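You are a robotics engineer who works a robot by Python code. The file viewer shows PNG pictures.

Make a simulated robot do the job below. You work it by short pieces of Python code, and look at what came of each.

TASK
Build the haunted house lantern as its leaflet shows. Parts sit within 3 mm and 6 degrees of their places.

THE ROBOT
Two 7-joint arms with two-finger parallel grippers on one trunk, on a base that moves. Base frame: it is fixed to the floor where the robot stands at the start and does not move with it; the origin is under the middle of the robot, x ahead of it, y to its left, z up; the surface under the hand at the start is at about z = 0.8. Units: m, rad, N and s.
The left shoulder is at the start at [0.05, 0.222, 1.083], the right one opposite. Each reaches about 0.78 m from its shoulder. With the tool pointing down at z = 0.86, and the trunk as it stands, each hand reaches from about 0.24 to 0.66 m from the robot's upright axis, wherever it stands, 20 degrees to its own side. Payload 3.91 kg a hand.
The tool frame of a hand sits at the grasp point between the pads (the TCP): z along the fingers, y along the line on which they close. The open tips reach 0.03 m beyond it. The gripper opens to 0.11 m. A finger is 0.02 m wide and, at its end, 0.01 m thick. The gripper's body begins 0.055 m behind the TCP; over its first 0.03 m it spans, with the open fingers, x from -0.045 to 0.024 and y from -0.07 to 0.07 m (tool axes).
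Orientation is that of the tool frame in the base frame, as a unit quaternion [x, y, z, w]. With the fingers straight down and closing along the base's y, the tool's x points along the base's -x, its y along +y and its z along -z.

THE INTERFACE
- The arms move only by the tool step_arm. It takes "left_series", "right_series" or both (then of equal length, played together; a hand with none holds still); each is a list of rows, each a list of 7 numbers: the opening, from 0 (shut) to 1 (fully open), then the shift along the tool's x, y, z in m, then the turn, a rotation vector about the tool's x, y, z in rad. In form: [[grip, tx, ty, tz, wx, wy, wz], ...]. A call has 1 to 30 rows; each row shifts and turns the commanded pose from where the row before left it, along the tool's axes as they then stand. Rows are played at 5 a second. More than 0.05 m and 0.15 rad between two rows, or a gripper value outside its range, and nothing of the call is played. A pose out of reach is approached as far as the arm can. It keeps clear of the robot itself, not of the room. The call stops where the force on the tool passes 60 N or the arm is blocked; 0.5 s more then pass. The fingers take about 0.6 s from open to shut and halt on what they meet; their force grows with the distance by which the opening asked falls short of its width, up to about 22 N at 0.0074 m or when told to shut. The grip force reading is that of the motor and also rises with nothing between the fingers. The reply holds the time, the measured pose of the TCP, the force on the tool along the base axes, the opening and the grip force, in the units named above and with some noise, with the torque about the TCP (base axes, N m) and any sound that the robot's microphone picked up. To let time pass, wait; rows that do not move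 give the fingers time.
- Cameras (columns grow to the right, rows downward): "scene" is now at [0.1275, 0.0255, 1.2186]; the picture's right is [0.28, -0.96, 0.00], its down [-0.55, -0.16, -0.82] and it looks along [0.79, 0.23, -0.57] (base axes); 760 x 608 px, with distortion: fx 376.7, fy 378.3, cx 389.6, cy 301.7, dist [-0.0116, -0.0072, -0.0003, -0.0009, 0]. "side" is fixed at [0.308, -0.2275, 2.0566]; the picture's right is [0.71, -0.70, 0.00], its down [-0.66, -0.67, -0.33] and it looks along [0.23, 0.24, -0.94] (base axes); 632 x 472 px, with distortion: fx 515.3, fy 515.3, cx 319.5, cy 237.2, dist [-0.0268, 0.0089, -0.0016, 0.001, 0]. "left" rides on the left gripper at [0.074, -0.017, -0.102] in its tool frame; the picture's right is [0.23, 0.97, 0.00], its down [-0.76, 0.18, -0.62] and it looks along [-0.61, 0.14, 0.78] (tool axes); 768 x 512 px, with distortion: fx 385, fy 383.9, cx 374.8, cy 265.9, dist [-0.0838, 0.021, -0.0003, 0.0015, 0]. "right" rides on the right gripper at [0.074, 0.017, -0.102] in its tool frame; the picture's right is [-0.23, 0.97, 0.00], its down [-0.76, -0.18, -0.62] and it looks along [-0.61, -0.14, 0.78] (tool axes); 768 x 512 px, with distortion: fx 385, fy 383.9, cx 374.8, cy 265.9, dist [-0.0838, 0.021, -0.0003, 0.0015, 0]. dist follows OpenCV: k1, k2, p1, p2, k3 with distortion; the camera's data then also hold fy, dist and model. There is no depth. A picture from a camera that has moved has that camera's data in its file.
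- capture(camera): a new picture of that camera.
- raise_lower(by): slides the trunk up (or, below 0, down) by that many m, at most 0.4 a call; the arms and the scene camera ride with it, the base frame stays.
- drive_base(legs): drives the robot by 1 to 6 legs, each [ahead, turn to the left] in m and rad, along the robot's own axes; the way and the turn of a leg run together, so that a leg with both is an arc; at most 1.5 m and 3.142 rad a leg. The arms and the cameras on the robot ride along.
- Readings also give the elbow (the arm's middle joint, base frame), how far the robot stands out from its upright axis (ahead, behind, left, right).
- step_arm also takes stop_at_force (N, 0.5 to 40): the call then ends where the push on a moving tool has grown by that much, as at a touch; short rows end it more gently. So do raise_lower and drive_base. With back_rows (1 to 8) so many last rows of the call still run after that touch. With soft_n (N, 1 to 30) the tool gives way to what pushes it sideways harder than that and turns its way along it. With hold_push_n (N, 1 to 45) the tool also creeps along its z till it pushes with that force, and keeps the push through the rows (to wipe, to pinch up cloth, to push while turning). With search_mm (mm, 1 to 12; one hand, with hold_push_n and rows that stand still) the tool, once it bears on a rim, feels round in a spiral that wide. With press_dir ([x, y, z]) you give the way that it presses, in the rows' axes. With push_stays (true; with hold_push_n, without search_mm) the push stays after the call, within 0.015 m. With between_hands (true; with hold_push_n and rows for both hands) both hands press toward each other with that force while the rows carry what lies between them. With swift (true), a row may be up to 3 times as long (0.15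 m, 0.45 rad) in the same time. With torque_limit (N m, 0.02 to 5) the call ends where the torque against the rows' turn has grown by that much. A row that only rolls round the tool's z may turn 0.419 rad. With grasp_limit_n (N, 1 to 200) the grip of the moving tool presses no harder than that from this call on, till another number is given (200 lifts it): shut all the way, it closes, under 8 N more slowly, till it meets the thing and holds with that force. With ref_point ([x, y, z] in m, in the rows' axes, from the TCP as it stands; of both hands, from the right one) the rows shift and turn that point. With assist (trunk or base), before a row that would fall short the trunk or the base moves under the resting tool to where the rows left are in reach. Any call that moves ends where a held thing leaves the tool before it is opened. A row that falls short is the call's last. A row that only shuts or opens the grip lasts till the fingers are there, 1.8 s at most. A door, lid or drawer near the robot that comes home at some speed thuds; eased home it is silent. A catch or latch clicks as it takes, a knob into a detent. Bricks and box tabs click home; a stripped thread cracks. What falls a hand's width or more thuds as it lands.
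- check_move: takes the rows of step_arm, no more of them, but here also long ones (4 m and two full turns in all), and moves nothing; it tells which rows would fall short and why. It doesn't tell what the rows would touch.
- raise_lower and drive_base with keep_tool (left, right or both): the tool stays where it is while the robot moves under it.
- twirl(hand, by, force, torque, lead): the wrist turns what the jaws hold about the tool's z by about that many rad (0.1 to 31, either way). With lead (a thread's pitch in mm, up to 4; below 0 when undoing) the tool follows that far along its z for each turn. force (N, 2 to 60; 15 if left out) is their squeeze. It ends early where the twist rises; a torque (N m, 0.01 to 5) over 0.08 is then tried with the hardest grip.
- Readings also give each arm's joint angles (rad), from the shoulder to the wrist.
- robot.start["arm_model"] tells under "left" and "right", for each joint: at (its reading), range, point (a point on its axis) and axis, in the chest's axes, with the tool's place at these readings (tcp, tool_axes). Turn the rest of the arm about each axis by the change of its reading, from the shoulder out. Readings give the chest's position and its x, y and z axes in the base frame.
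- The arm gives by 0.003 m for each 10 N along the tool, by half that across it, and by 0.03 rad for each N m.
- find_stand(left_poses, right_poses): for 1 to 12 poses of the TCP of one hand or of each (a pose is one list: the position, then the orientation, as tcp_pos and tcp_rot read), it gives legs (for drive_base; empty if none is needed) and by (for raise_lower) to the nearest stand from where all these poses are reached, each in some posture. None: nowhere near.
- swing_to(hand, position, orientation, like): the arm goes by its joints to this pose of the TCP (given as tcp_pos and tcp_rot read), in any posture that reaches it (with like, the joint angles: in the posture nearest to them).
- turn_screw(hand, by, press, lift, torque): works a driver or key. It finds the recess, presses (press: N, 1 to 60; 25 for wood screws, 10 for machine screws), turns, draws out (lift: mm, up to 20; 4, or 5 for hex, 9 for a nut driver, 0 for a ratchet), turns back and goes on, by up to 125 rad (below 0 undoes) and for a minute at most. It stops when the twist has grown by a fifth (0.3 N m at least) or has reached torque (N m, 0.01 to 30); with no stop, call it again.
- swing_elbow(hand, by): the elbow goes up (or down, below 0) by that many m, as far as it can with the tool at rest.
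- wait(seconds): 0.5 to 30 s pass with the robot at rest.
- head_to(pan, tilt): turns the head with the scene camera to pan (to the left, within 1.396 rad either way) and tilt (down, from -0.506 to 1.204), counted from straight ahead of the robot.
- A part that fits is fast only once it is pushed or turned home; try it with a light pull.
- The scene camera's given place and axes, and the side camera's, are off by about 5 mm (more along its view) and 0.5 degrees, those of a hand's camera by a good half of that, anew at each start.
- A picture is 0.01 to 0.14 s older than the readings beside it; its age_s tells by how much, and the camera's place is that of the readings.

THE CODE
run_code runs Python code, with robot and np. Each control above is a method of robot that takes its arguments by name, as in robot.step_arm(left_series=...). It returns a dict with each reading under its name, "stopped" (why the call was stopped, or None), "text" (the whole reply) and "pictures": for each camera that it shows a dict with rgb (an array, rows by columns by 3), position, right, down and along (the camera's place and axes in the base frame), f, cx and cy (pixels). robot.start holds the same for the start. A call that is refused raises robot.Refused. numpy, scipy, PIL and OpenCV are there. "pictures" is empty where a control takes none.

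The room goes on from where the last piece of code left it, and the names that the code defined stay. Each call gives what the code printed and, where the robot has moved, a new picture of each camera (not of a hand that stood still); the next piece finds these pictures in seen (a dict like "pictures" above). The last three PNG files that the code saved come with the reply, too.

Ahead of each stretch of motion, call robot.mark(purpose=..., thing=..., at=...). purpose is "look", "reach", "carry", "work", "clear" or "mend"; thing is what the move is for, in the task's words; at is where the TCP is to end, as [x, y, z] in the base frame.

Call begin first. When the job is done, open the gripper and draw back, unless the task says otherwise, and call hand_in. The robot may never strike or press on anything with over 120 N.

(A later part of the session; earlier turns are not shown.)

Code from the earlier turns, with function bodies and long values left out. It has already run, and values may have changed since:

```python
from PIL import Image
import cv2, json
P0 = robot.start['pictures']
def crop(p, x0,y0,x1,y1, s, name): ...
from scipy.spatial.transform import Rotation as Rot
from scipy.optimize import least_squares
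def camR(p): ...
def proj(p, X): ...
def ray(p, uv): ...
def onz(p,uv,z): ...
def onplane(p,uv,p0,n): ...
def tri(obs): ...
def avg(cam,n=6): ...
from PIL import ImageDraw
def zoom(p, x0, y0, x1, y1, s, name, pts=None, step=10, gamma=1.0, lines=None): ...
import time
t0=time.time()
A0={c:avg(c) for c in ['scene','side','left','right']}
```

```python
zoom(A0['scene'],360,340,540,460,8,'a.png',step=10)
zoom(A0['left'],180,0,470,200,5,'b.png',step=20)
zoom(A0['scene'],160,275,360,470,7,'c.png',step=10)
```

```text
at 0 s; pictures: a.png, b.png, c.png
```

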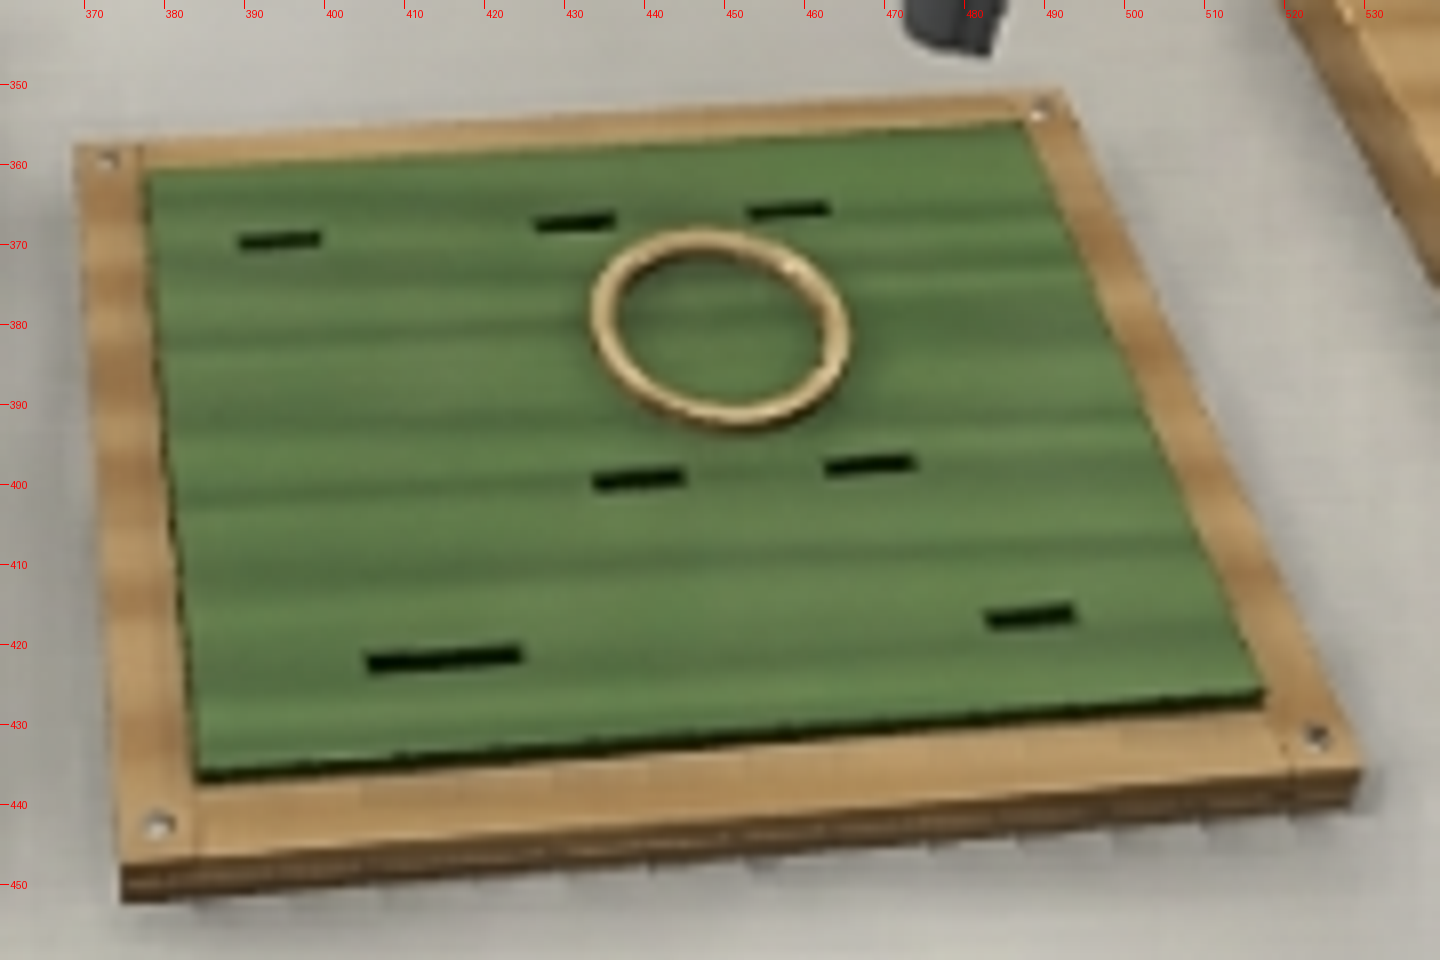

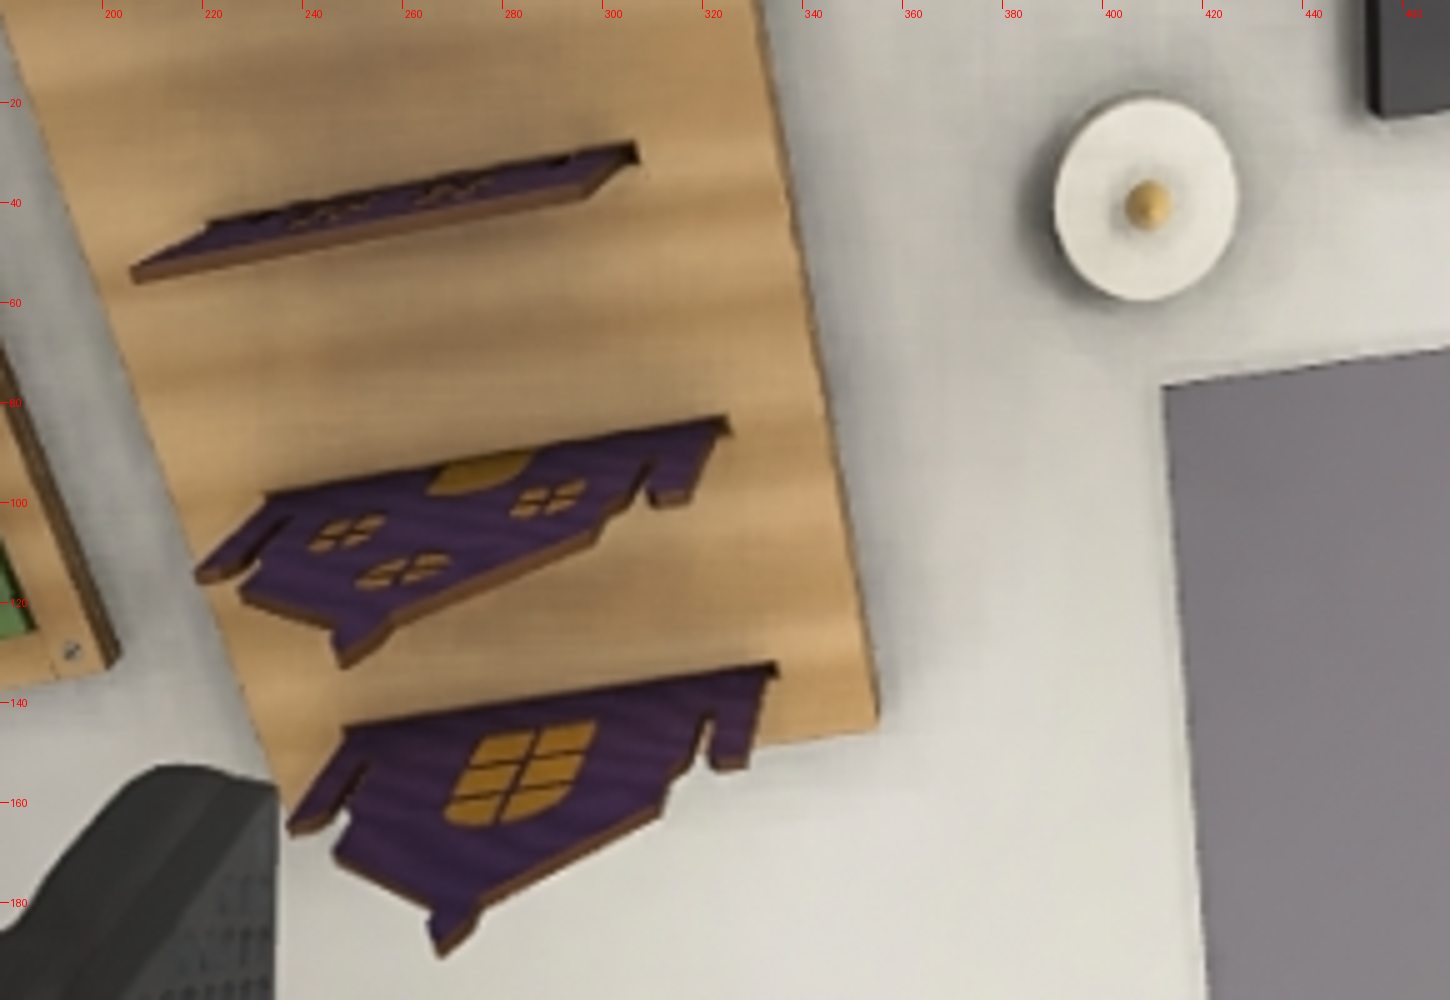

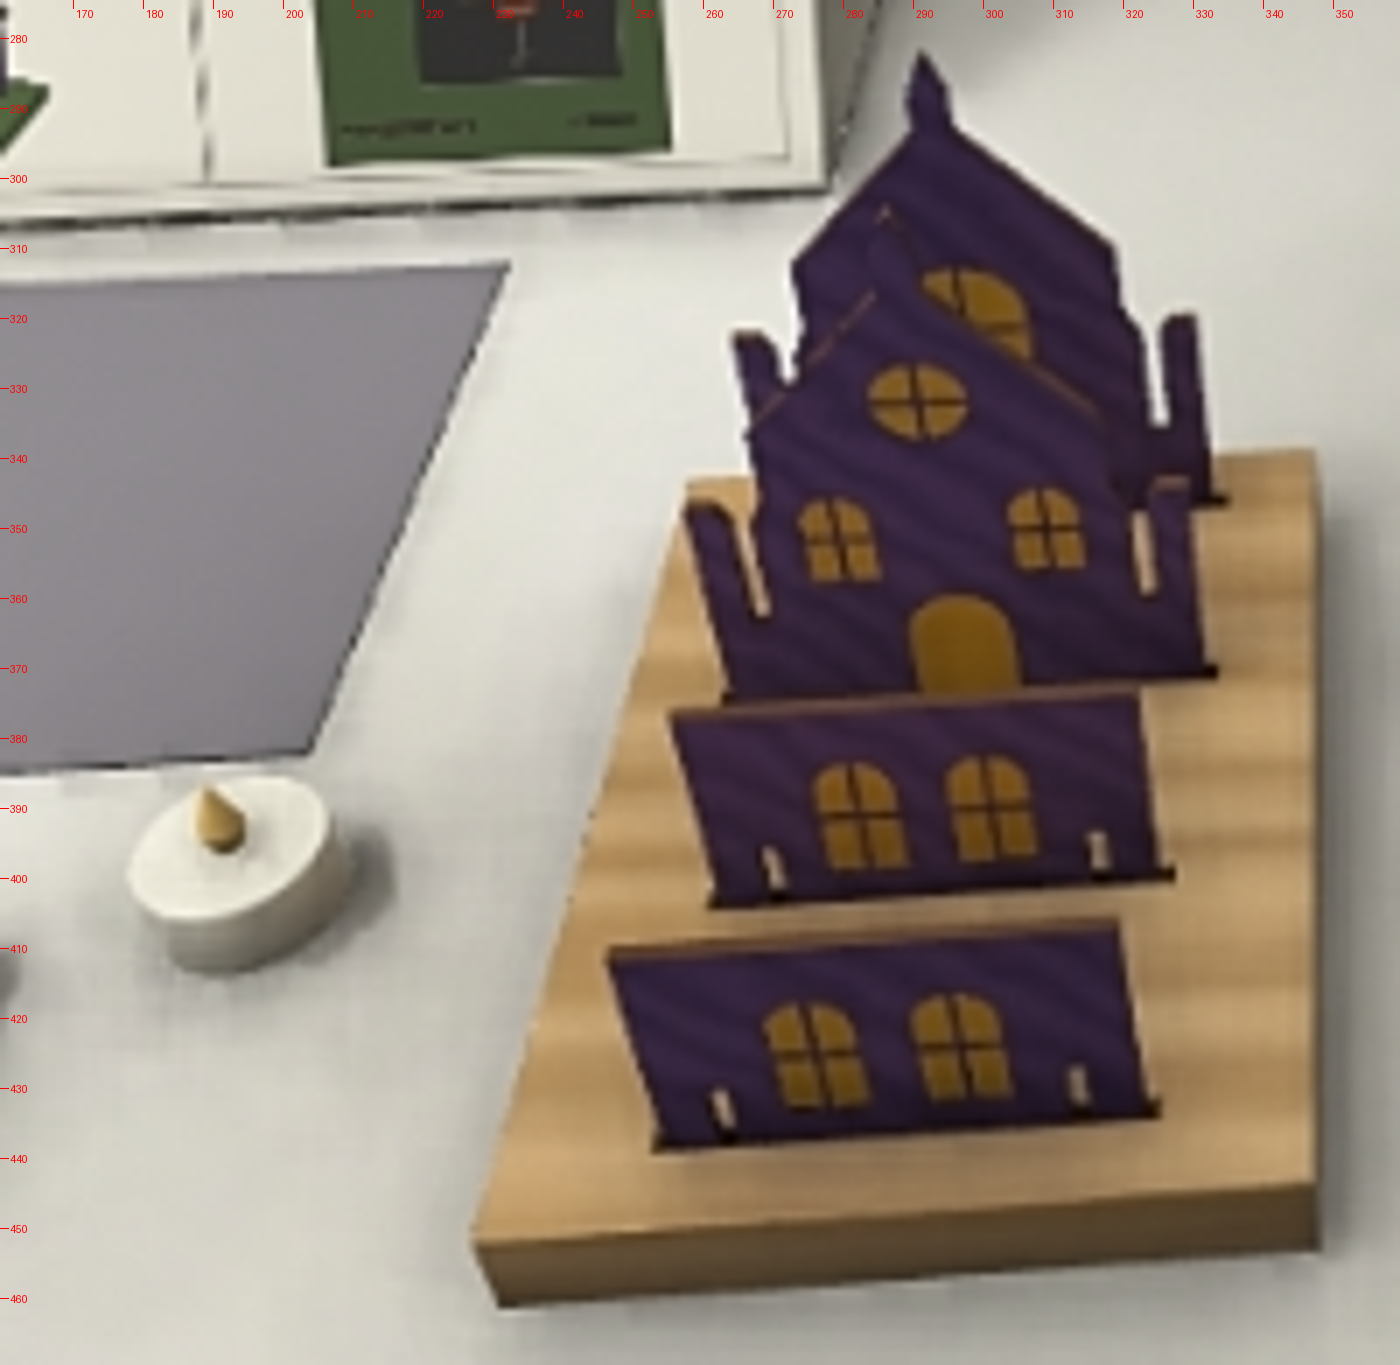

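```python
def Z(x0,y0,s): return lambda X,Y:(x0+X/s-0.5,y0+Y/s-0.5)
sc=Z(360,340,8); rt=Z(340,0,4.5); lf=Z(0,0,5.5); sd=Z(120,170,5); sc2=Z(160,275,7); lf2=Z(180,0,5)
OBS={
'sFL':{'scene':sc(107,160),'right':rt(1292,798),'left':lf(1069,716),'side':sd(734,356)},
'sFR':{'scene':sc(1040,108),'right':rt(490,1197),'left':lf(314,855),'side':sd(1063,495)},
'sNL':{'scene':sc(158,826),'right':rt(1087,118),'side':sd(609,608)},
'sNR':{'scene':sc(1317,737),'right':rt(141,712)},
'tree':{'scene':sc(280,241),'left':lf(871,619),'side':sd(767,426)},
'bL':{'scene':sc(575,223),'left':lf(630,666),'side':sd(865,466)},
'bR':{'scene':sc(789,211),'left':lf(461,699),'side':sd(938,497),'right':rt(678,1007)},
'fL':{'scene':sc(639,479),'left':lf(471,355),'right':rt(742,683)},
'fR':{'scene':sc(870,465),'left':lf(288,394),'right':rt(552,790)},
'fence':{'scene':sc(444,659),'left':lf(555,118),'right':rt(870,415)},
'tomb':{'scene':sc(1030,616),'left':lf(94,222),'right':rt(387,706)},
'backTip':{'scene':sc2(922,52),'left':lf2(442,953),'side':sd(532,134)},
'frontTip':{'scene':sc2(886,208),'left':lf2(345,664),'side':sd(481,228)},
'rackFL':{'scene':sc2(687,483),'left':lf2(878,727),'side':sd(463,152)},
'rackNL':{'scene':sc2(472,1243),'side':sd(289,468)},
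'rackNR':{'scene':sc2(1316,1183),'side':sd(537,582)},
'rackFR':{'scene':sc2(1315,450),'side':sd(702,254)},
'sheetNR':{'scene':sc2(311,752),'left':lf2(1162,386),'side':sd(298,209)},
'flame':{'scene':sc2(207,787),'left':lf2(1150,208),'side':sd(254,256)},
's2R':{'scene':sc2(1138,690),'left':lf2(133,275)},
's2L':{'scene':sc2(669,712),'left':lf2(590,190),'side':sd(381,340)},
's1L':{'scene':sc2(607,955),'side':sd(331,435)},
}
for k,o in OBS.items():
    X,r=tri([(A0[c],uv) for c,uv in o.items()]); print(k,np.round(X,4),dict(zip(o,[x.tolist() for x in r])))
def adj(p,d):
    q=dict(p); R=camR(p)
    q['position']=p['position']+np.array(d[:3])@R
    Rn=Rot.from_rotvec(d[3:6]).as_matrix().T@R
    q['right'],q['down'],q['along']=Rn
    return q
cams=['scene','side','left','right']
sig={'scene':[.003,.003,.005]+[.006]*3,'side':[.003,.003,.005]+[.006]*3,'left':[.0018,.0018,.003]+[.004]*3,'right':[.0018,.0018,.003]+[.004]*3}
keys=list(OBS)
def res(x):
    r=[]
    C={c:adj(A0[c],x[6*i:6*i+6]) for i,c in enumerate(cams)}
    for i,c in enumerate(cams): r+=list(x[6*i:6*i+6]/np.array(sig[c]))
    for j,k in enumerate(keys):
        X=x[24+3*j:27+3*j]
        for c,uv in OBS[k].items(): r+=list((proj(C[c],X)[0]-uv)/0.3)
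    zs=[x[24+3*keys.index(k)+2] for k in ['tree','bL','bR','fL','fR','fence','tomb']]
    r+=list((np.array(zs)-np.mean(zs))/0.0002)
    zs=[x[24+3*keys.index(k)+2] for k in ['sFL','sFR','sNL','sNR']]
    r+=list((np.array(zs)-np.mean(zs))/0.0002)
    zs=[x[24+3*keys.index(k)+2] for k in ['rackFL','rackFR','rackNL','rackNR']]
    r+=list((np.array(zs)-np.mean(zs))/0.0002)
    return np.array(r)
x0=np.r_[np.zeros(24),np.concatenate([tri([(A0[c],uv) for c,uv in OBS[k].items()])[0] for k in keys])]
s=least_squares(res,x0,loss='soft_l1',x_scale=0.001)
print(s.cost)
D={c:s.x[6*i:6*i+6] for i,c in enumerate(cams)}
for c in cams: print(c,np.round(D[c],4))
PT={k:s.x[24+3*j:27+3*j] for j,k in enumerate(keys)}
for k in keys: print(k,np.round(PT[k],4))
C0={c:adj(A0[c],D[c]) for c in cams}
```

```text
sFL [0.5173 0.1656 0.8209] {'scene': [-0.3, 2.7], 'right': [10.3, 0.8], 'left': [-0.9, -1.7], 'side': [2.7, 0.4]}
sFR [ 0.581  -0.002   0.8222] {'scene': [-0.2, 1.9], 'right': [6.3, 2.2], 'left': [-2.1, -1.7], 'side': [1.5, 0.7]}
sNL [0.3837 0.112  0.8256] {'scene': [0.7, 1.5], 'right': [10.6, -5.7], 'side': [2.5, 0.4]}
sNR [ 0.4473 -0.0543  0.8278] {'scene': [1.7, 0.6], 'right': [2.5, -0.0]}
tree [0.5017 0.1297 0.8293] {'scene': [-1.7, 0.5], 'left': [-2.1, -2.2], 'side': [1.0, -0.9]}
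bL [0.5215 0.0799 0.8289] {'scene': [-1.8, 0.4], 'left': [-2.1, -1.7], 'side': [1.0, -0.6]}
bR [0.5367 0.0408 0.825 ] {'scene': [-0.4, 2.0], 'left': [-2.3, -2.1], 'side': [1.8, 0.3], 'right': [6.5, 1.6]}
fL [0.4718 0.0544 0.8197] {'scene': [1.2, 2.6], 'left': [-0.8, 0.1], 'right': [3.9, 2.4]}
fR [0.4853 0.0176 0.8205] {'scene': [1.1, 2.3], 'left': [-0.8, -0.2], 'right': [3.4, 2.6]}
fence [0.4279 0.0776 0.8194] {'scene': [1.4, 2.5], 'left': [-0.6, 0.2], 'right': [4.3, 2.1]}
tomb [ 0.4612 -0.0106  0.821 ] {'scene': [1.1, 2.2], 'left': [-1.0, -0.3], 'right': [3.3, 2.2]}
backTip [0.5015 0.2755 0.9518] {'scene': [-2.8, 0.4], 'left': [-2.4, -1.0], 'side': [1.1, -0.4]}
frontTip [0.4545 0.2573 0.9507] {'scene': [-2.9, 0.5], 'left': [-2.7, -2.5], 'side': [1.4, -0.8]}
rackFL [0.4892 0.3439 0.8386] {'scene': [-1.9, -0.4], 'left': [-0.4, -2.0], 'side': [1.3, -0.3]}
rackNL [0.3152 0.2734 0.841 ] {'scene': [-3.0, -0.2], 'side': [1.2, 0.5]}
rackNR [0.3628 0.1449 0.8437] {'scene': [-1.0, -0.5], 'side': [0.4, 0.4]}
rackFR [0.5356 0.2142 0.8411] {'scene': [-1.3, -0.5], 'side': [0.7, 0.5]}
sheetNR [0.4112 0.3866 0.8216] {'scene': [-2.7, -0.5], 'left': [0.5, -3.1], 'side': [2.1, -0.3]}
flame [0.377  0.3712 0.8502] {'scene': [-1.8, 0.4], 'left': [-0.4, -4.1], 'side': [1.5, -1.2]}
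s2R [0.4253 0.2008 0.8769] {'scene': [-0.6, 0.6], 'left': [-0.8, 0.9]}
s2L [0.3917 0.2768 0.8824] {'scene': [-3.1, 0.6], 'left': [-1.7, -3.9], 'side': [1.8, -1.0]}
s1L [0.3394 0.2517 0.8904] {'scene': [-2.8, -0.4], 'side': [1.1, 0.5]}
23.01371141584036
scene [-0.0025  0.0017  0.0023 -0.0108  0.0051 -0.0056]
side [ 0.0003 -0.0011 -0.0018 -0.0015  0.0076  0.0045]
left [-0.0008 -0.0005  0.0009  0.002   0.0048  0.0016]
right [-0.0001  0.0005 -0.0021 -0.0011  0.0053 -0.0002]
sFL [0.5213 0.1656 0.8117]
sFR [ 0.5872 -0.0045  0.8116]
sNL [0.3882 0.1137 0.8117]
sNR [ 0.454  -0.0564  0.8117]
tree [0.5077 0.1275 0.815 ]
bL [0.5276 0.0766 0.815 ]
bR [0.5419 0.0393 0.815 ]
fL [0.4718 0.0549 0.8149]
fR [0.4859 0.0177 0.815 ]
fence [0.4273 0.0783 0.8149]
tomb [ 0.4619 -0.0109  0.815 ]
backTip [0.5081 0.2763 0.9386]
frontTip [0.4599 0.2575 0.9386]
rackFL [0.497  0.347  0.8193]
rackNL [0.3207 0.2783 0.8193]
rackNR [0.3711 0.1477 0.8193]
rackFR [0.547  0.2168 0.8193]
sheetNR [0.4167 0.3908 0.8017]
flame [0.3809 0.3751 0.8339]
s2R [0.4255 0.2001 0.8682]
s2L [0.3957 0.2775 0.8688]
s1L [0.3462 0.2568 0.87  ]
at 0 s; pictures: none, as the robot has not moved
```

```python
d=PT['sFR']-PT['sFL']+PT['sNR']-PT['sNL']; th=np.arctan2(d[0],-d[1]); print(np.degrees(th))
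d=PT['sFR']+PT['sFL']-PT['sNR']-PT['sNL']; print(np.degrees(np.arctan2(d[1],d[0])))
U=np.array([np.sin(th),-np.cos(th),0]); V=np.array([np.cos(th),np.sin(th),0]); W=np.array([0,0,1.])
O=(PT['bL']+PT['bR']+PT['fL']+PT['fR'])/4; print('O',O)
def loc(X): X=np.atleast_2d(X); return np.c_[(X-O)@U,(X-O)@V,X[:,2]]
for k in keys: print(k,np.round(loc(PT[k])[0]*1000,1))
# back wall outline
def outline(p,pts,p0): return np.round(loc(onplane(p,pts,p0,V))*1000,1)
print('back',outline(C0['scene'],[sc2(*q) for q in [(922,52),(905,97),(950,95),(911,130),(953,128),(791,262),(1115,246),(733,337),(1196,316),(1210,497),(1159,428),(1163,323),(1143,325),(1121,305)]],PT['backTip']-V*0.0015))
print('front',outline(C0['scene'],[sc2(*q) for q in [(886,208),(745,437),(684,505),(731,695),(1190,482),(1204,668),(764,615),(1150,594),(722,700),(1218,672)]],PT['frontTip']-V*0.0015))
print('s2',outline(C0['scene'],[sc2(*q) for q in [(669,715),(1138,694),(717,900),(1162,876),(770,848),(1098,832),(708,905),(1176,876)]],PT['s2R']-V*0.0015))
print('s1',outline(C0['scene'],[sc2(*q) for q in [(608,960),(1119,926),(662,1143),(1148,1110),(721,1090),(1076,1067),(652,1147),(1161,1110)]],PT['s1L']-V*0.0015))
sr=Z(460,180,9)
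print('roof eaves',np.round(onz(C0['side'],[sr(262,448),sr(447,277),sr(700,514),sr(508,692)],0.80),4))
for z in [0.85,0.86,0.87]: print(z,np.round(onz(C0['side'],[sr(441,510),sr(645,325),sr(580,384)],z),4))
print('table edge',np.round(onz(C0['side'],[(0,192),(120,252),(330,348),(388,377),(560,449),(618,232),(300,112),(345,470)],0.80),3))
print('leaflet2',np.round(onz(C0['side'],[(303,203),(441,291)],0.80),3))
print('top corners',tri([(C0['side'],(337,107)),(C0['scene'],(398,140))]))
for z in [1.0,1.02,1.04]: print(np.round(onz(C0['side'],[(337,107),(503,205)],z),3))
print('black block',np.round(onz(C0['side'],[sd(62,197),sd(177,247),sd(115,360)],0.812),3))
print('rack2',np.round(loc(onz(C0['side'],[sd(1222,470),sd(1340,520),sd(1196,875),sd(1072,820)],0.819)),3))
```

```text
21.166280600505736
21.28706224736607
O [0.50680764 0.04713105 0.81495066]
sFL [-105.2   56.3  811.7]
sFR [ 77.2  56.3 811.6]
sNL [-104.9  -86.5  811.7]
sNR [ 77.5 -86.6 811.7]
tree [-74.6  29.9 815. ]
bL [-20.  30. 815.]
bR [ 19.9  29.9 815. ]
fL [-19.9 -29.8 814.9]
fR [ 19.9 -30.1 815. ]
fence [-57.7 -62.9 814.9]
tomb [ 37.9 -62.9 815. ]
backTip [-213.2   84.   938.6]
frontTip [-213.1   32.3  938.6]
rackFL [-283.2   99.1  819.3]
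rackNL [-282.7  -90.1  819.3]
rackNR [-142.8  -90.2  819.3]
rackFR [-143.8   98.7  819.3]
sheetNR [-353.    40.1  801.7]
flame [-351.3    1.1  833.9]
s2R [-172.1  -20.6  868.2]
s2L [-255.   -20.4  868.8]
s1L [-253.5  -74.1  870. ]
back [[-212.8   82.5  939.8]
 [-217.5   82.5  929.6]
 [-208.8   82.5  929.6]
 [-217.4   82.5  921.8]
 [-209.2   82.5  921.8]
 [-246.    82.5  890.8]
 [-180.5   82.5  891.2]
 [-261.    82.5  872.3]
 [-165.5   82.5  872. ]
 [-166.7   82.5  821.4]
 [-176.    82.5  841.9]
 [-172.6   82.5  870.6]
 [-176.8   82.5  870.3]
 [-180.8   82.5  875.9]]
front [[-212.7   30.8  939.7]
 [-246.6   30.8  888.5]
 [-261.    30.8  872.4]
 [-261.6   30.8  820.8]
 [-164.7   30.8  871.6]
 [-166.1   30.8  820.9]
 [-251.2   30.8  842.5]
 [-175.1   30.8  842.4]
 [-263.6   30.8  819.5]
 [-163.3   30.8  819.5]]
s2 [[-253.8  -22.1  870.1]
 [-171.9  -22.1  868.7]
 [-254.7  -22.1  820.8]
 [-172.1  -22.1  819.8]
 [-242.6  -22.1  834.2]
 [-182.7  -22.1  833.2]
 [-256.6  -22.1  819.6]
 [-169.5  -22.1  819.6]]
s1 [[-252.8  -75.6  870.5]
 [-171.7  -75.6  871. ]
 [-253.9  -75.6  822.3]
 [-171.6  -75.6  822.4]
 [-241.5  -75.6  835.7]
 [-182.5  -75.6  835.5]
 [-255.8  -75.6  821.4]
 [-169.4  -75.6  822.1]]
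roof eaves [[ 0.9555 -0.217   0.8   ]
 [ 1.0364 -0.2221  0.8   ]
 [ 1.0297 -0.3202  0.8   ]
 [ 0.9471 -0.3138  0.8   ]]
0.85 [[ 0.9508 -0.2644  0.85  ]
 [ 1.0357 -0.2712  0.85  ]
 [ 1.0083 -0.269   0.85  ]]
0.86 [[ 0.9454 -0.2641  0.86  ]
 [ 1.0297 -0.2708  0.86  ]
 [ 1.0025 -0.2687  0.86  ]]
0.87 [[ 0.9401 -0.2638  0.87  ]
 [ 1.0237 -0.2705  0.87  ]
 [ 0.9967 -0.2683  0.87  ]]
table edge [[ 0.11   0.779  0.8  ]
 [ 0.236  0.414  0.8  ]
 [ 0.445 -0.138  0.8  ]
 [ 0.493 -0.283  0.8  ]
 [ 0.652 -0.671  0.8  ]
 [ 1.191 -0.464  0.8  ]
 [ 0.855  0.385  0.8  ]
 [ 0.275 -0.352  0.8  ]]
leaflet2 [[ 0.665  0.179  0.8  ]
 [ 0.741 -0.236  0.8  ]]
top corners (array([0.8089365 , 0.20819294, 1.06296932]), [array([-0.3, -0.3]), array([0.5, 0.2])])
[[ 0.841  0.235  1.   ]
 [ 0.921 -0.205  1.   ]]
[[ 0.831  0.226  1.02 ]
 [ 0.91  -0.206  1.02 ]]
[[ 0.82   0.217  1.04 ]
 [ 0.898 -0.206  1.04 ]]
black block [[0.333 0.48  0.812]
 [0.358 0.416 0.812]
 [0.296 0.39  0.812]]
rack2 [[ 0.145  0.099  0.819]
 [ 0.209  0.099  0.819]
 [ 0.21  -0.092  0.819]
 [ 0.145 -0.092  0.819]]
at 0 s; pictures: none, as the robot has not moved
```

```python
for i in range(4):
    r=robot.capture(camera='left')
    print({k:v for k,v in r.items() if k not in ('pictures','text')})
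    print(r['pictures']['left']['position'], r['pictures']['left']['along'])
print(r['text'])
import inspect
print([m for m in dir(robot) if not m.startswith('_')])
```

```text
{'stopped': None, 'taken': ''}
[0.3373 0.3311 1.2396] [ 0.607   0.1403 -0.7823]
{'stopped': None, 'taken': ''}
[0.3373 0.3311 1.2396] [ 0.607   0.1403 -0.7823]
{'stopped': None, 'taken': ''}
[0.3373 0.3311 1.2396] [ 0.607   0.1403 -0.7823]
{'stopped': None, 'taken': ''}
[0.3373 0.3311 1.2396] [ 0.607   0.1403 -0.7823]
taken
['Refused', 'start']
at 0 s; pictures: none, as the robot has not moved
```

```python
np.set_printoptions(suppress=True,linewidth=160,precision=4)
for i in range(4):
    r=robot.wait(seconds=0.5)
    p=robot.capture(camera='left')['pictures']['left']
    print(r['left_tcp_pos'],r['left_tcp_rot'],r['right_tcp_pos'],r['left_joint angles'],r['robot x, y, heading'],r['chest position'],p['position'],p['along'],r['left_ft_force'])
print(r['text'])
```

```text
[0.4086, 0.3485, 1.1372] [0.0, 1.0, 0.0, 0.0] [0.4021, -0.0422, 1.0208] [-0.328, 2.349, 0.545, 1.515, 2.295, -1.681, 0.332] [-0.0038, -0.0008, -0.001] [0.0005, 0.0004, 1.0828] [0.3373 0.3311 1.2396] [ 0.607   0.1404 -0.7822] [-0.3, -0.3, -1.3]
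[0.4086, 0.3485, 1.1372] [0.0, 1.0, 0.0, 0.0] [0.4021, -0.0422, 1.0209] [-0.328, 2.349, 0.545, 1.517, 2.297, -1.681, 0.332] [-0.0038, -0.0008, -0.001] [0.0005, 0.0004, 1.0828] [0.3373 0.3311 1.2396] [ 0.607   0.1403 -0.7823] [0.1, -0.3, -0.4]
[0.4086, 0.3485, 1.1372] [0.0, 1.0, 0.0, 0.0] [0.4021, -0.0422, 1.0209] [-0.328, 2.349, 0.545, 1.517, 2.297, -1.681, 0.332] [-0.0038, -0.0008, -0.001] [0.0005, 0.0004, 1.0828] [0.3373 0.3311 1.2396] [ 0.607   0.1403 -0.7823] [0.1, 0.4, 0.3]
[0.4086, 0.3485, 1.1372] [0.0, 1.0, 0.0, 0.0] [0.4021, -0.0422, 1.0209] [-0.328, 2.349, 0.545, 1.517, 2.297, -1.681, 0.332] [-0.0038, -0.0008, -0.001] [0.0005, 0.0004, 1.0828] [0.3373 0.3311 1.2396] [ 0.607   0.1403 -0.7822] [0.1, -0.3, -0.7]
t: 2.0
left_tcp_pos: [0.4086, 0.3485, 1.1372]
left_tcp_rot: [0.0, 1.0, 0.0, 0.0]
left_ft_force: [0.1, -0.3, -0.7]
left_mean force: [-0.05, -0.31, 0.34]
left_ft_torque: [0.0, -0.02, -0.03]
left_gripper_width: 0.11
left_grip_force: 0.1
left_joint angles: [-0.328, 2.349, 0.545, 1.517, 2.297, -1.681, 0.332]
left_elbow: [0.1328, 0.4279, 1.2823]
right_tcp_pos: [0.4021, -0.0422, 1.0209]
right_tcp_rot: [0.0, 1.0, 0.0, -0.001]
right_ft_force: [0.3, -0.1, 0.4]
right_mean force: [-0.25, 0.43, 0.21]
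right_ft_torque: [-0.01, 0.01, 0.01]
right_gripper_width: 0.11
right_grip_force: 0.0
right_joint angles: [1.906, 0.386, -1.553, 1.705, -1.243, 1.669, -1.803]
right_elbow: [0.3166, -0.3165, 1.1796]
trunk travel left (down, up): [-0.325, 0.157]
robot x, y, heading: [-0.0038, -0.0008, -0.001]
stands out: [0.455, 0.293, 0.498, 0.37]
chest position: [0.0005, 0.0004, 1.0828]
chest axes: [[1.0, 0.0, 0.0], [0.0, 1.0, 0.0], [0.0, 0.0, 1.0]]
head pan, tilt: [0.283, 0.607]
at 2 s; pictures: scene, side
```

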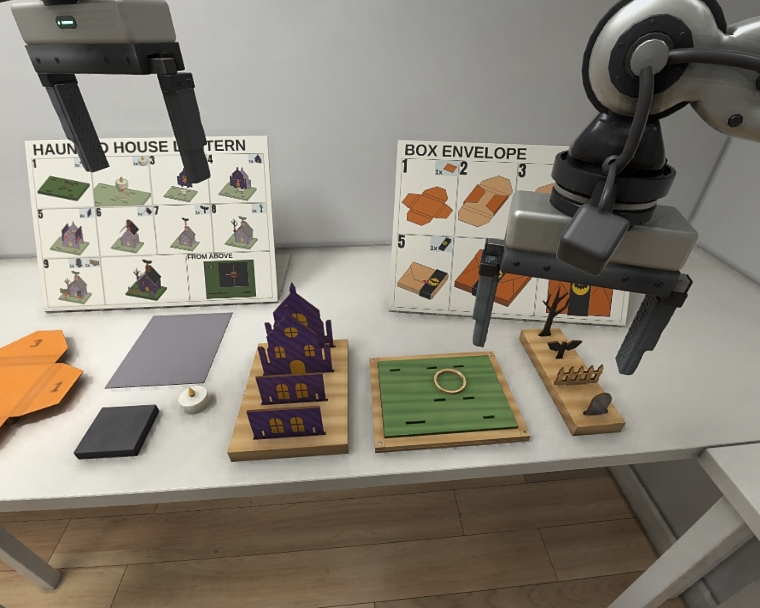

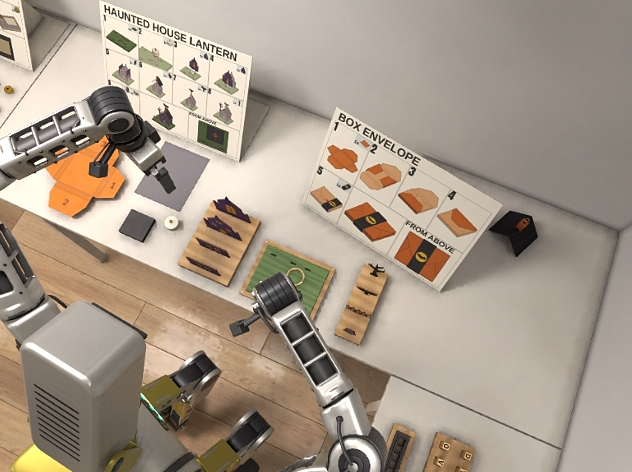

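```python
from scipy.spatial.transform import Slerp
from scipy.interpolate import PchipInterpolator
last=r
LOG=[]
def pose(h,r=None):
    r=r or last
    return np.array(r[h+'_tcp_pos'],float),Rot.from_quat(r[h+'_tcp_rot'])
def down(az):
    # fingers straight down, camera side (tool x) at this azimuth (deg)
    a=np.radians(az); x=np.array([np.cos(a),np.sin(a),0]); z=np.array([0,0,-1.]); return Rot.from_matrix(np.c_[x,np.cross(z,x),z])
def rows_from(p0,R0,samples):
    rows=[];p,R=np.array(p0),R0
    for q,Q,g in samples:
        t=R.inv().apply(q-p); w=(R.inv()*Q).as_rotvec()
        rows.append([float(np.clip(g,0,1))]+[float(a) for a in t]+[float(a) for a in w]); p,R=np.array(q),Q
    return rows
def plan(p0,R0,g0,wps,vmax=0.04,wmax=0.13,n=None,rnd=0.03,minn=2):
    # wps: list of (pos,rot,grip); corners rounded, eased at both ends
    P=[np.array(p0,float)]+[np.array(w[0],float) for w in wps]; Rs=[R0]+[w[1] for w in wps]; G=[g0]+[w[2] for w in wps]
    L=[max(np.linalg.norm(P[i+1]-P[i])/vmax,(Rs[i].inv()*Rs[i+1]).magnitude()/wmax,1e-3) for i in range(len(wps))]
    S=np.r_[0,np.cumsum(L)]; P=np.array(P); sl=Slerp(S,Rot.concatenate(Rs))
    def pos(s): return np.array([np.interp(s,S,P[:,k]) for k in range(3)])
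    def posr(s):
        for i in range(1,len(S)-1):
            h=min(rnd/vmax,L[i-1]/2,L[i]/2)
            if h>0 and abs(s-S[i])<h:
                t=(s-S[i]+h)/(2*h); return (1-t)**2*pos(S[i]-h)+2*t*(1-t)*P[i]+t*t*pos(S[i]+h)
        return pos(s)
    N=n or max(minn,int(np.ceil(S[-1]+1.5)))
    w=np.ones(N); 
    if N>=4: w[0]=0.5; w[-1]=0.3; w[-2]=0.7
    ss=np.minimum(np.cumsum(w)/w.sum()*S[-1],S[-1])
    return [(posr(s),sl(s),np.interp(s,S,G)) for s in ss]
GR={'left':1.0,'right':1.0}
CMD={}
def mk(h,wps,frm=None,**k):
    p0,R0=frm or CMD.get(h) or pose(h)
    return rows_from(p0,R0,plan(p0,R0,GR[h],wps,**k))
def show(r,hs):
    for h in hs:
        p,R=pose(h,r); M=R.as_matrix()
        print(h,'pos',p,'loc',np.round(loc(p)[0]*1000,1),'az',round(np.degrees(np.arctan2(M[1,0],M[0,0])),2),'z',M[:,2],'w',r[h+'_gripper_width'],'gf',r[h+'_grip_force'],'F',r[h+'_ft_force'],r.get(h+'_mean force',''),'T',r[h+'_ft_torque'],'q',r[h+'_joint angles'])
    extra=[l for l in r['text'].split('\n') if not any(l.startswith(a) for a in ['t:','left_','right_','trunk travel','robot x','stands out','chest','head pan'])]
    print('t',r['t'],'stopped',r['stopped'],'chest',r['chest position'],extra)
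def go(left=None,right=None,pk={},**kw):
    global last
    d={h:w for h,w in (('left',left),('right',right)) if w}
    rows={h:mk(h,w,**pk) for h,w in d.items()}
    if len(rows)==2:
        N=max(len(v) for v in rows.values()); rows={h:mk(h,w,**dict(pk,n=N)) for h,w in d.items()}
    N=len(next(iter(rows.values())))
    for i in range(0,N,30):
        last=robot.step_arm(**{h+'_series':v[i:i+30] for h,v in rows.items()},**kw)
        if last['stopped']: break
    for h,w in d.items():
        GR[h]=w[-1][2]
        if last['stopped']: CMD.pop(h,None)
        else: CMD[h]=(np.array(w[-1][0],float),w[-1][1])
    show(last,d); return last
def chk(left=None,right=None,frm=None,pk={}):
    d={h:w for h,w in (('left',left),('right',right)) if w}
    for h,w in d.items():
        rows=mk(h,w,**pk)
        if len(rows)>30: rows=mk(h,w,**dict(pk,n=30))
        r=robot.check_move(**{h+'_series':rows}); print(h,len(rows),r['text'])
def glob(u,v,z): return np.array([O[0],O[1],0])+U*u+V*v+W*z
AZV=np.degrees(th)
RB=down(AZV+90)  # camera on the left, closing along V
# tea light centre from top-face outlines
print(onz(C0['left'],[lf2(1146,198)],0.817),onz(C0['side'],[sd(257,262)],0.817),onz(C0['scene'],[sc2(230,848)],0.817))
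print(np.linalg.norm(np.diff(onz(C0['left'],[lf2(1054,203),lf2(1238,193)],0.817),axis=0)))
print(onz(C0['scene'],[sc(720,326)],0.818), loc(onz(C0['scene'],[sc(590,320),sc(615,320),sc(825,332),sc(850,332)],0.818)))
chk(left=[([0.381,0.375,0.90],RB,0.6)])
chk(left=[([0.381,0.375,1.0],RB,0.6),(glob(0,0,1.0),RB,0.6),(glob(0,0,0.85),RB,0.6)])
Rp=Rot.from_euler('y',12,degrees=True)*Rot.from_euler('x',35,degrees=True)*down(180)
print(Rp.as_matrix())
chk(right=[([0.51,-0.16,0.98],Rp,1.0)])
```

```text
[[0.3812 0.3759 0.817 ]] [[0.3814 0.3772 0.817 ]] [[0.3808 0.3758 0.817 ]]
0.0357130663708058
[[0.507  0.0468 0.818 ]] [[-0.0223  0.0034  0.818 ]
 [-0.0179  0.003   0.818 ]
 [ 0.0186 -0.0028  0.818 ]
 [ 0.023  -0.0032  0.818 ]]
left 11 every row is in reach
left 24 left hand would fall short: row 17, 18, 19, 20, 22, 23 (row 17: joint 1, 2 at its end (1 is at the shoulder); short by 0.021 m and 0.0 rad; another posture of the arm reaches the last pose; with assist the robot looks for a place from which the rows are in reach)
[[-0.9781  0.1193 -0.1703]
 [ 0.      0.8192  0.5736]
 [ 0.2079  0.561  -0.8013]]
right 7 every row is in reach
at 2 s; pictures: scene, side
```

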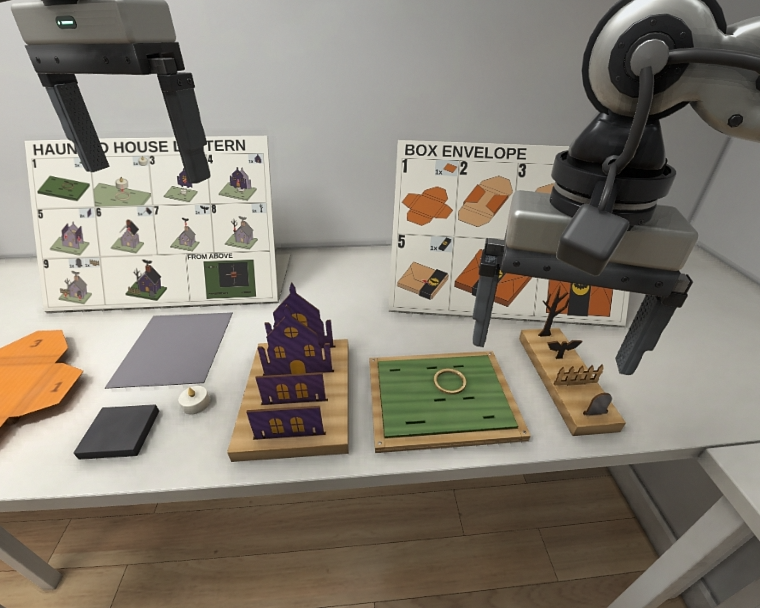

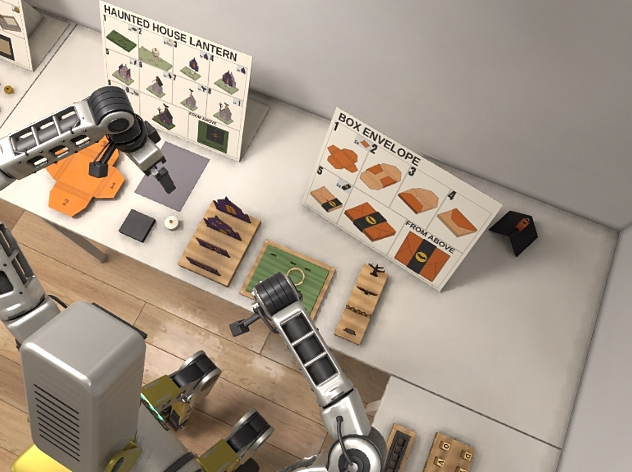

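```python
AM=robot.start['arm_model']
def fk(h,q,chest=None):
    m=AM[h]; T=np.eye(4); pts=[]
    for i in range(7):
        a=np.array(m['axis'][i]); a=a/np.linalg.norm(a); p=np.array(m['point'][i])
        pts.append(T[:3,:3]@p+T[:3,3])
        R=Rot.from_rotvec(a*(q[i]-m['at'][i])).as_matrix(); S=np.eye(4); S[:3,:3]=R; S[:3,3]=p-R@p; T=T@S
    tcp=T[:3,:3]@np.array(m['tcp'])+T[:3,3]; R=Rot.from_matrix(T[:3,:3]@np.array(m['tool_axes']).T)
    cp,cyaw=chest or (np.array(last['chest position']),np.arctan2(last['chest axes'][0][1],last['chest axes'][0][0]))
    Rc=Rot.from_euler('z',cyaw)
    return Rc.apply(tcp)+cp,Rc*R,Rc.apply(np.array(pts))+cp
def ik(h,p,R,q0,chest=None,wreg=0.003,qref=None):
    lo,hi=np.array(AM[h]['range']).T
    qref=q0 if qref is None else qref
    def f(q):
        a,B,_=fk(h,q,chest); return np.r_[(a-p),0.3*(B.inv()*R).as_rotvec(),wreg*(q-qref)]
    s=least_squares(f,np.clip(q0,lo+1e-3,hi-1e-3),bounds=(lo,hi))
    a,B,pts=fk(h,s.x,chest)
    return s.x,np.linalg.norm(a-p),(B.inv()*R).magnitude(),pts
qL=np.array(last['left_joint angles'])
print(fk('left',qL)[0])
RA=down(AZV-90)
for name,q0 in [('cur',qL),('natA',np.array([1.3,0.7,-1.2,1.5,-1.2,1.5,0])),('natB',np.array([1.3,0.7,-1.2,1.5,1.9,-1.5,0]))]:
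  for Rn,R in [('B',RB),('front',down(AZV+180))]:
    q=q0
    for p in [[0.381,0.376,0.95],[0.381,0.376,0.836],glob(-0.213,0.084,1.0),glob(-0.213,-0.074,0.89),glob(0,0,1.0),glob(0,0.03,0.9),glob(0.038,0,0.89)]:
        q,e,er,pts=ik('left',np.array(p),R,q); print(name,Rn,np.round(p,3),np.round(q,2),round(e,4),round(er,3),np.round(pts[3],2))
```

```text
[0.4103 0.3482 1.1368]
cur B [0.381 0.376 0.95 ] [-0.46  1.96  0.43  1.92  1.88 -1.4  -0.71] 0.0 0.0 [0.12 0.49 1.18]
cur B [0.381 0.376 0.836] [-0.78  1.99  0.39  1.92  1.72 -1.07 -0.65] 0.0 0.0 [0.15 0.49 1.16]
cur B [0.508 0.276 1.   ] [-0.86  2.5   0.77  1.4   2.17 -1.38 -0.73] 0.0001 0.0 [0.25 0.39 1.23]
cur B [0.361 0.219 0.89 ] [-0.81  2.35  0.64  2.16  1.85 -1.04 -0.16] 0.0001 0.0 [0.22 0.43 1.22]
cur B [0.507 0.047 1.   ] [-1.15  2.57  1.35  1.66  1.91 -1.41 -0.16] 0.0708 0.148 [0.29 0.37 1.18]
cur B [0.535 0.058 0.9  ] [-1.15  2.57  1.08  1.68  1.89 -1.13 -0.22] 0.0869 0.168 [0.29 0.37 1.18]
cur B [0.521 0.012 0.89 ] [-1.15  2.57  1.1   1.77  1.86 -1.08 -0.13] 0.111 0.209 [0.29 0.37 1.18]
cur front [0.381 0.376 0.95 ] [-0.36  2.09  0.25  1.92  1.99 -1.27  0.81] 0.0 0.0 [0.12 0.48 1.22]
cur front [0.381 0.376 0.836] [-0.7   2.1   0.24  1.92  1.82 -0.96  0.89] 0.0 0.0 [0.16 0.48 1.19]
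cur front [0.508 0.276 1.   ] [-0.81  2.55  0.65  1.4   2.26 -1.33  0.8 ] 0.0001 0.0 [0.24 0.38 1.25]
cur front [0.361 0.219 0.89 ] [-0.71  2.46  0.5   2.16  1.95 -0.91  1.36] 0.0001 0.0 [0.22 0.4  1.25]
cur front [0.507 0.047 1.   ] [-1.15  2.57  1.35  1.66  1.91 -1.41  1.41] 0.0708 0.148 [0.29 0.37 1.18]
cur front [0.535 0.058 0.9  ] [-1.15  2.57  1.08  1.68  1.89 -1.13  1.35] 0.0869 0.168 [0.29 0.37 1.18]
cur front [0.521 0.012 0.89 ] [-1.15  2.57  1.1   1.77  1.86 -1.08  1.44] 0.111 0.209 [0.29 0.37 1.18]
natA B [0.381 0.376 0.95 ] [ 1.4   1.35 -1.19  1.92 -1.53  1.79  2.5 ] 0.0001 0.0 [0.13 0.51 1.08]
natA B [0.381 0.376 0.836] [ 1.19  1.36 -1.33  1.92 -1.69  1.47  2.49] 0.0 0.0 [0.13 0.51 1.06]
natA B [0.508 0.276 1.   ] [ 1.62  0.78 -1.29  1.4  -1.59  1.89  2.56] 0.0 0.0 [0.27 0.42 1.1 ]
natA B [0.361 0.219 0.89 ] [ 0.87  0.86 -0.75  2.16 -1.82  2.01  3.  ] 0.0003 0.001 [0.22 0.44 0.96]
natA B [0.507 0.047 1.   ] [ 1.5   0.17 -1.07  1.24 -1.81  2.01  2.93] 0.0001 0.0 [0.35 0.26 1.07]
natA B [0.535 0.058 0.9  ] [ 1.36  0.2  -1.16  1.16 -1.92  1.81  2.82] 0.0 0.0 [0.34 0.26 1.03]
natA B [0.521 0.012 0.89 ] [ 1.34  0.09 -1.18  1.14 -1.94  1.8   2.9 ] 0.0 0.0 [0.34 0.23 1.02]
natA front [0.381 0.376 0.95 ] [ 1.38  1.35 -1.16  1.92 -1.53  1.8  -2.21] 0.0001 0.0 [0.13 0.51 1.08]
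natA front [0.381 0.376 0.836] [ 1.17  1.36 -1.31  1.92 -1.69  1.47 -2.22] 0.0 0.0 [0.13 0.51 1.06]
natA front [0.508 0.276 1.   ] [ 1.61  0.78 -1.27  1.4  -1.6   1.9  -2.15] 0.0 0.0 [0.27 0.42 1.1 ]
natA front [0.361 0.219 0.89 ] [ 1.36  1.03 -1.34  2.16 -1.63  1.67 -1.65] 0.0 0.0 [0.22 0.47 1.05]
natA front [0.507 0.047 1.   ] [ 1.66  0.23 -1.33  1.24 -1.57  1.84 -1.76] 0.0001 0.0 [0.34 0.27 1.11]
natA front [0.535 0.058 0.9  ] [ 1.5   0.24 -1.42  1.16 -1.69  1.66 -1.86] 0.0 0.0 [0.34 0.27 1.07]
natA front [0.521 0.012 0.89 ] [ 1.49  0.13 -1.44  1.14 -1.7   1.65 -1.78] 0.0 0.0 [0.35 0.24 1.06]
natB B [0.381 0.376 0.95 ] [ 1.39  1.35 -1.17  1.92  1.61 -1.79 -0.64] 0.0 0.0 [0.13 0.51 1.08]
natB B [0.381 0.376 0.836] [ 1.17  1.36 -1.31  1.92  1.45 -1.47 -0.65] 0.0 0.0 [0.13 0.51 1.06]
natB B [0.508 0.276 1.   ] [ 1.61  0.78 -1.27  1.4   1.54 -1.9  -0.58] 0.0 0.0 [0.27 0.42 1.1 ]
natB B [0.361 0.219 0.89 ] [ 1.37  1.03 -1.34  2.16  1.51 -1.67 -0.08] 0.0 0.0 [0.22 0.47 1.05]
natB B [0.507 0.047 1.   ] [ 1.66  0.23 -1.34  1.24  1.57 -1.84 -0.19] 0.0001 0.0 [0.34 0.27 1.11]
natB B [0.535 0.058 0.9  ] [ 1.5   0.24 -1.43  1.16  1.46 -1.66 -0.29] 0.0 0.0 [0.34 0.27 1.07]
natB B [0.521 0.012 0.89 ] [ 1.49  0.13 -1.44  1.14  1.44 -1.65 -0.21] 0.0 0.0 [0.35 0.24 1.06]
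natB front [0.381 0.376 0.95 ] [ 1.39  1.35 -1.18  1.92  1.61 -1.79  0.93] 0.0 0.0 [0.13 0.51 1.08]
natB front [0.381 0.376 0.836] [ 1.18  1.36 -1.32  1.92  1.45 -1.47  0.92] 0.0 0.0 [0.13 0.51 1.06]
natB front [0.508 0.276 1.   ] [ 1.61  0.78 -1.28  1.4   1.55 -1.9   0.99] 0.0 0.0 [0.27 0.42 1.1 ]
natB front [0.361 0.219 0.89 ] [ 1.37  1.03 -1.35  2.16  1.51 -1.67  1.49] 0.0 0.0 [0.22 0.47 1.05]
natB front [0.507 0.047 1.   ] [ 1.66  0.23 -1.34  1.24  1.57 -1.84  1.38] 0.0001 0.0 [0.34 0.27 1.11]
natB front [0.535 0.058 0.9  ] [ 1.51  0.24 -1.43  1.16  1.46 -1.66  1.28] 0.0 0.0 [0.34 0.27 1.07]
natB front [0.521 0.012 0.89 ] [ 1.49  0.13 -1.44  1.14  1.45 -1.64  1.36] 0.0 0.0 [0.35 0.24 1.06]
at 2 s; pictures: none, as the robot has not moved
```

```python
for z in [0.92,0.96,1.0]:
    q1,e,er,pts=ik('left',np.array([0.381,0.376,z]),RB,np.array([1.3,1.3,-1.2,1.9,1.6,-1.7,-0.6]))
    print(z,np.round(q1,2))
    for t in np.linspace(0,1,9):
        a,B,pts=fk('left',qL+(q1-qL)*t); print('  ',np.round(a,3),np.round(B.as_matrix()[:,2],2),'cam',np.round(a+B.apply([0.074,-0.017,-0.102]),2),'elbow',np.round(pts[3],2))
print('leaflet1',onz(C0['scene'],[(45,312),(277,301)],0.8), tri([(C0['scene'],(267,136)),(C0['side'],(252,56))]),tri([(C0['scene'],(25,141)),(C0['side'],(100,0))]))
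qR=np.array(last['right_joint angles'])
q,e,er,pts=ik('right',np.array([0.51,-0.16,0.98]),Rp,qR); print(q,e,er,pts)
def camat(h,p,R):
    off=np.array([0.074,-0.017 if h=='left' else 0.017,-0.102])
    p0,R0=pose(h,robot.start); c=A0[h]; M=(R*R0.inv()).as_matrix()
    q=dict(c); q['position']=np.array(p)+R.apply(off)
    for k in ['right','down','along']: q[k]=M@c[k]
    return q
print(proj(camat('right',[0.51,-0.16,0.98],Rp),[glob(0,0,0.815),glob(0,0,0.94),glob(0.04,-0.03,0.87),glob(0.04,0.03,0.87),glob(-0.04,0.03,0.87)]))
```

```text
0.92 [ 1.31  1.37 -1.19  1.93  1.57 -1.71 -0.64]
   [0.41  0.348 1.137] [-0. -0. -1.] cam [0.34 0.33 1.24] elbow [0.14 0.43 1.28]
   [0.379 0.417 1.128] [ 0.03  0.02 -1.  ] cam [0.3  0.4  1.23] elbow [0.09 0.45 1.27]
   [0.348 0.466 1.101] [ 0.03 -0.   -1.  ] cam [0.27 0.45 1.2 ] elbow [0.06 0.48 1.24]
   [0.326 0.492 1.061] [ 0.03 -0.04 -1.  ] cam [0.25 0.49 1.16] elbow [0.04 0.5  1.2 ]
   [0.317 0.496 1.017] [ 0.01 -0.08 -1.  ] cam [0.24 0.5  1.12] elbow [0.03 0.51 1.16]
   [0.323 0.482 0.976] [-0.01 -0.11 -0.99] cam [0.25 0.51 1.08] elbow [0.04 0.52 1.12]
   [0.338 0.452 0.945] [-0.02 -0.11 -0.99] cam [0.27 0.5  1.04] elbow [0.06 0.52 1.09]
   [0.359 0.415 0.926] [-0.02 -0.08 -1.  ] cam [0.3  0.47 1.03] elbow [0.09 0.52 1.07]
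   [0.381 0.376 0.92 ] [-0. -0. -1.] cam [0.34 0.44 1.02] elbow [0.13 0.51 1.07]
0.96 [ 1.39  1.34 -1.14  1.91  1.62 -1.83 -0.64]
   [0.41  0.348 1.137] [-0. -0. -1.] cam [0.34 0.33 1.24] elbow [0.14 0.43 1.28]
   [0.376 0.416 1.132] [ 0.03  0.01 -1.  ] cam [0.3  0.4  1.23] elbow [0.09 0.46 1.27]
   [0.343 0.464 1.109] [ 0.04 -0.02 -1.  ] cam [0.27 0.45 1.21] elbow [0.05 0.48 1.24]
   [0.321 0.489 1.074] [ 0.03 -0.06 -1.  ] cam [0.24 0.49 1.17] elbow [0.03 0.5  1.2 ]
   [0.313 0.492 1.033] [ 0.02 -0.11 -0.99] cam [0.24 0.5  1.13] elbow [0.03 0.51 1.16]
   [0.32  0.477 0.997] [-0.   -0.14 -0.99] cam [0.25 0.51 1.1 ] elbow [0.04 0.52 1.12]
   [0.337 0.449 0.972] [-0.02 -0.14 -0.99] cam [0.27 0.49 1.07] elbow [0.06 0.52 1.09]
   [0.359 0.413 0.959] [-0.02 -0.09 -1.  ] cam [0.3  0.47 1.06] elbow [0.1  0.52 1.08]
   [0.381 0.376 0.96 ] [ 0. -0. -1.] cam [0.34 0.44 1.06] elbow [0.14 0.51 1.08]
1.0 [ 1.48  1.31 -1.1   1.87  1.67 -1.94 -0.62]
   [0.41  0.348 1.137] [-0. -0. -1.] cam [0.34 0.33 1.24] elbow [0.14 0.43 1.28]
   [0.373 0.416 1.137] [ 0.03 -0.   -1.  ] cam [0.3  0.4  1.24] elbow [0.09 0.46 1.26]
   [0.339 0.463 1.117] [ 0.04 -0.04 -1.  ] cam [0.26 0.45 1.22] elbow [0.05 0.48 1.23]
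   [0.316 0.487 1.085] [ 0.04 -0.09 -1.  ] cam [0.24 0.49 1.18] elbow [0.03 0.5  1.19]
   [0.309 0.489 1.048] [ 0.02 -0.15 -0.99] cam [0.23 0.5  1.15] elbow [0.03 0.51 1.15]
   [0.318 0.474 1.017] [ 0.   -0.18 -0.98] cam [0.24 0.51 1.11] elbow [0.04 0.52 1.12]
   [0.336 0.446 0.997] [-0.02 -0.17 -0.99] cam [0.27 0.5  1.09] elbow [0.07 0.52 1.09]
   [0.359 0.411 0.992] [-0.03 -0.11 -0.99] cam [0.3  0.47 1.09] elbow [0.11 0.52 1.08]
   [0.381 0.376 1.   ] [ 0. -0. -1.] cam [0.34 0.44 1.1 ] elbow [0.15 0.51 1.08]
leaflet1 [[0.476  0.7846 0.8   ]
 [0.6305 0.3938 0.8   ]] (array([0.768 , 0.4451, 1.0629]), [array([-0.1, -0. ]), array([0.1, 0. ])]) (array([0.6156, 0.8353, 1.0637]), [array([1.2, 0.2]), array([-0.7, -0.1])])
[ 1.5602  0.7062 -1.3798  1.2614 -1.0188  1.557  -2.4758] 3.490184736447809e-05 0.00011355847025032399 [[ 0.0505 -0.1574  1.0828]
 [ 0.0505 -0.2218  1.0828]
 [ 0.1184 -0.2798  1.082 ]
 [ 0.2897 -0.4     1.084 ]
 [ 0.3777 -0.3696  1.0986]
 [ 0.5423 -0.2689  1.1323]
 [ 0.5329 -0.2374  1.0882]]
[[468.4125  93.7032]
 [608.5901  70.3613]
 [470.0614  87.4328]
 [506.6467 151.1123]
 [559.4388  83.3627]]
at 2 s; pictures: none, as the robot has not moved
```

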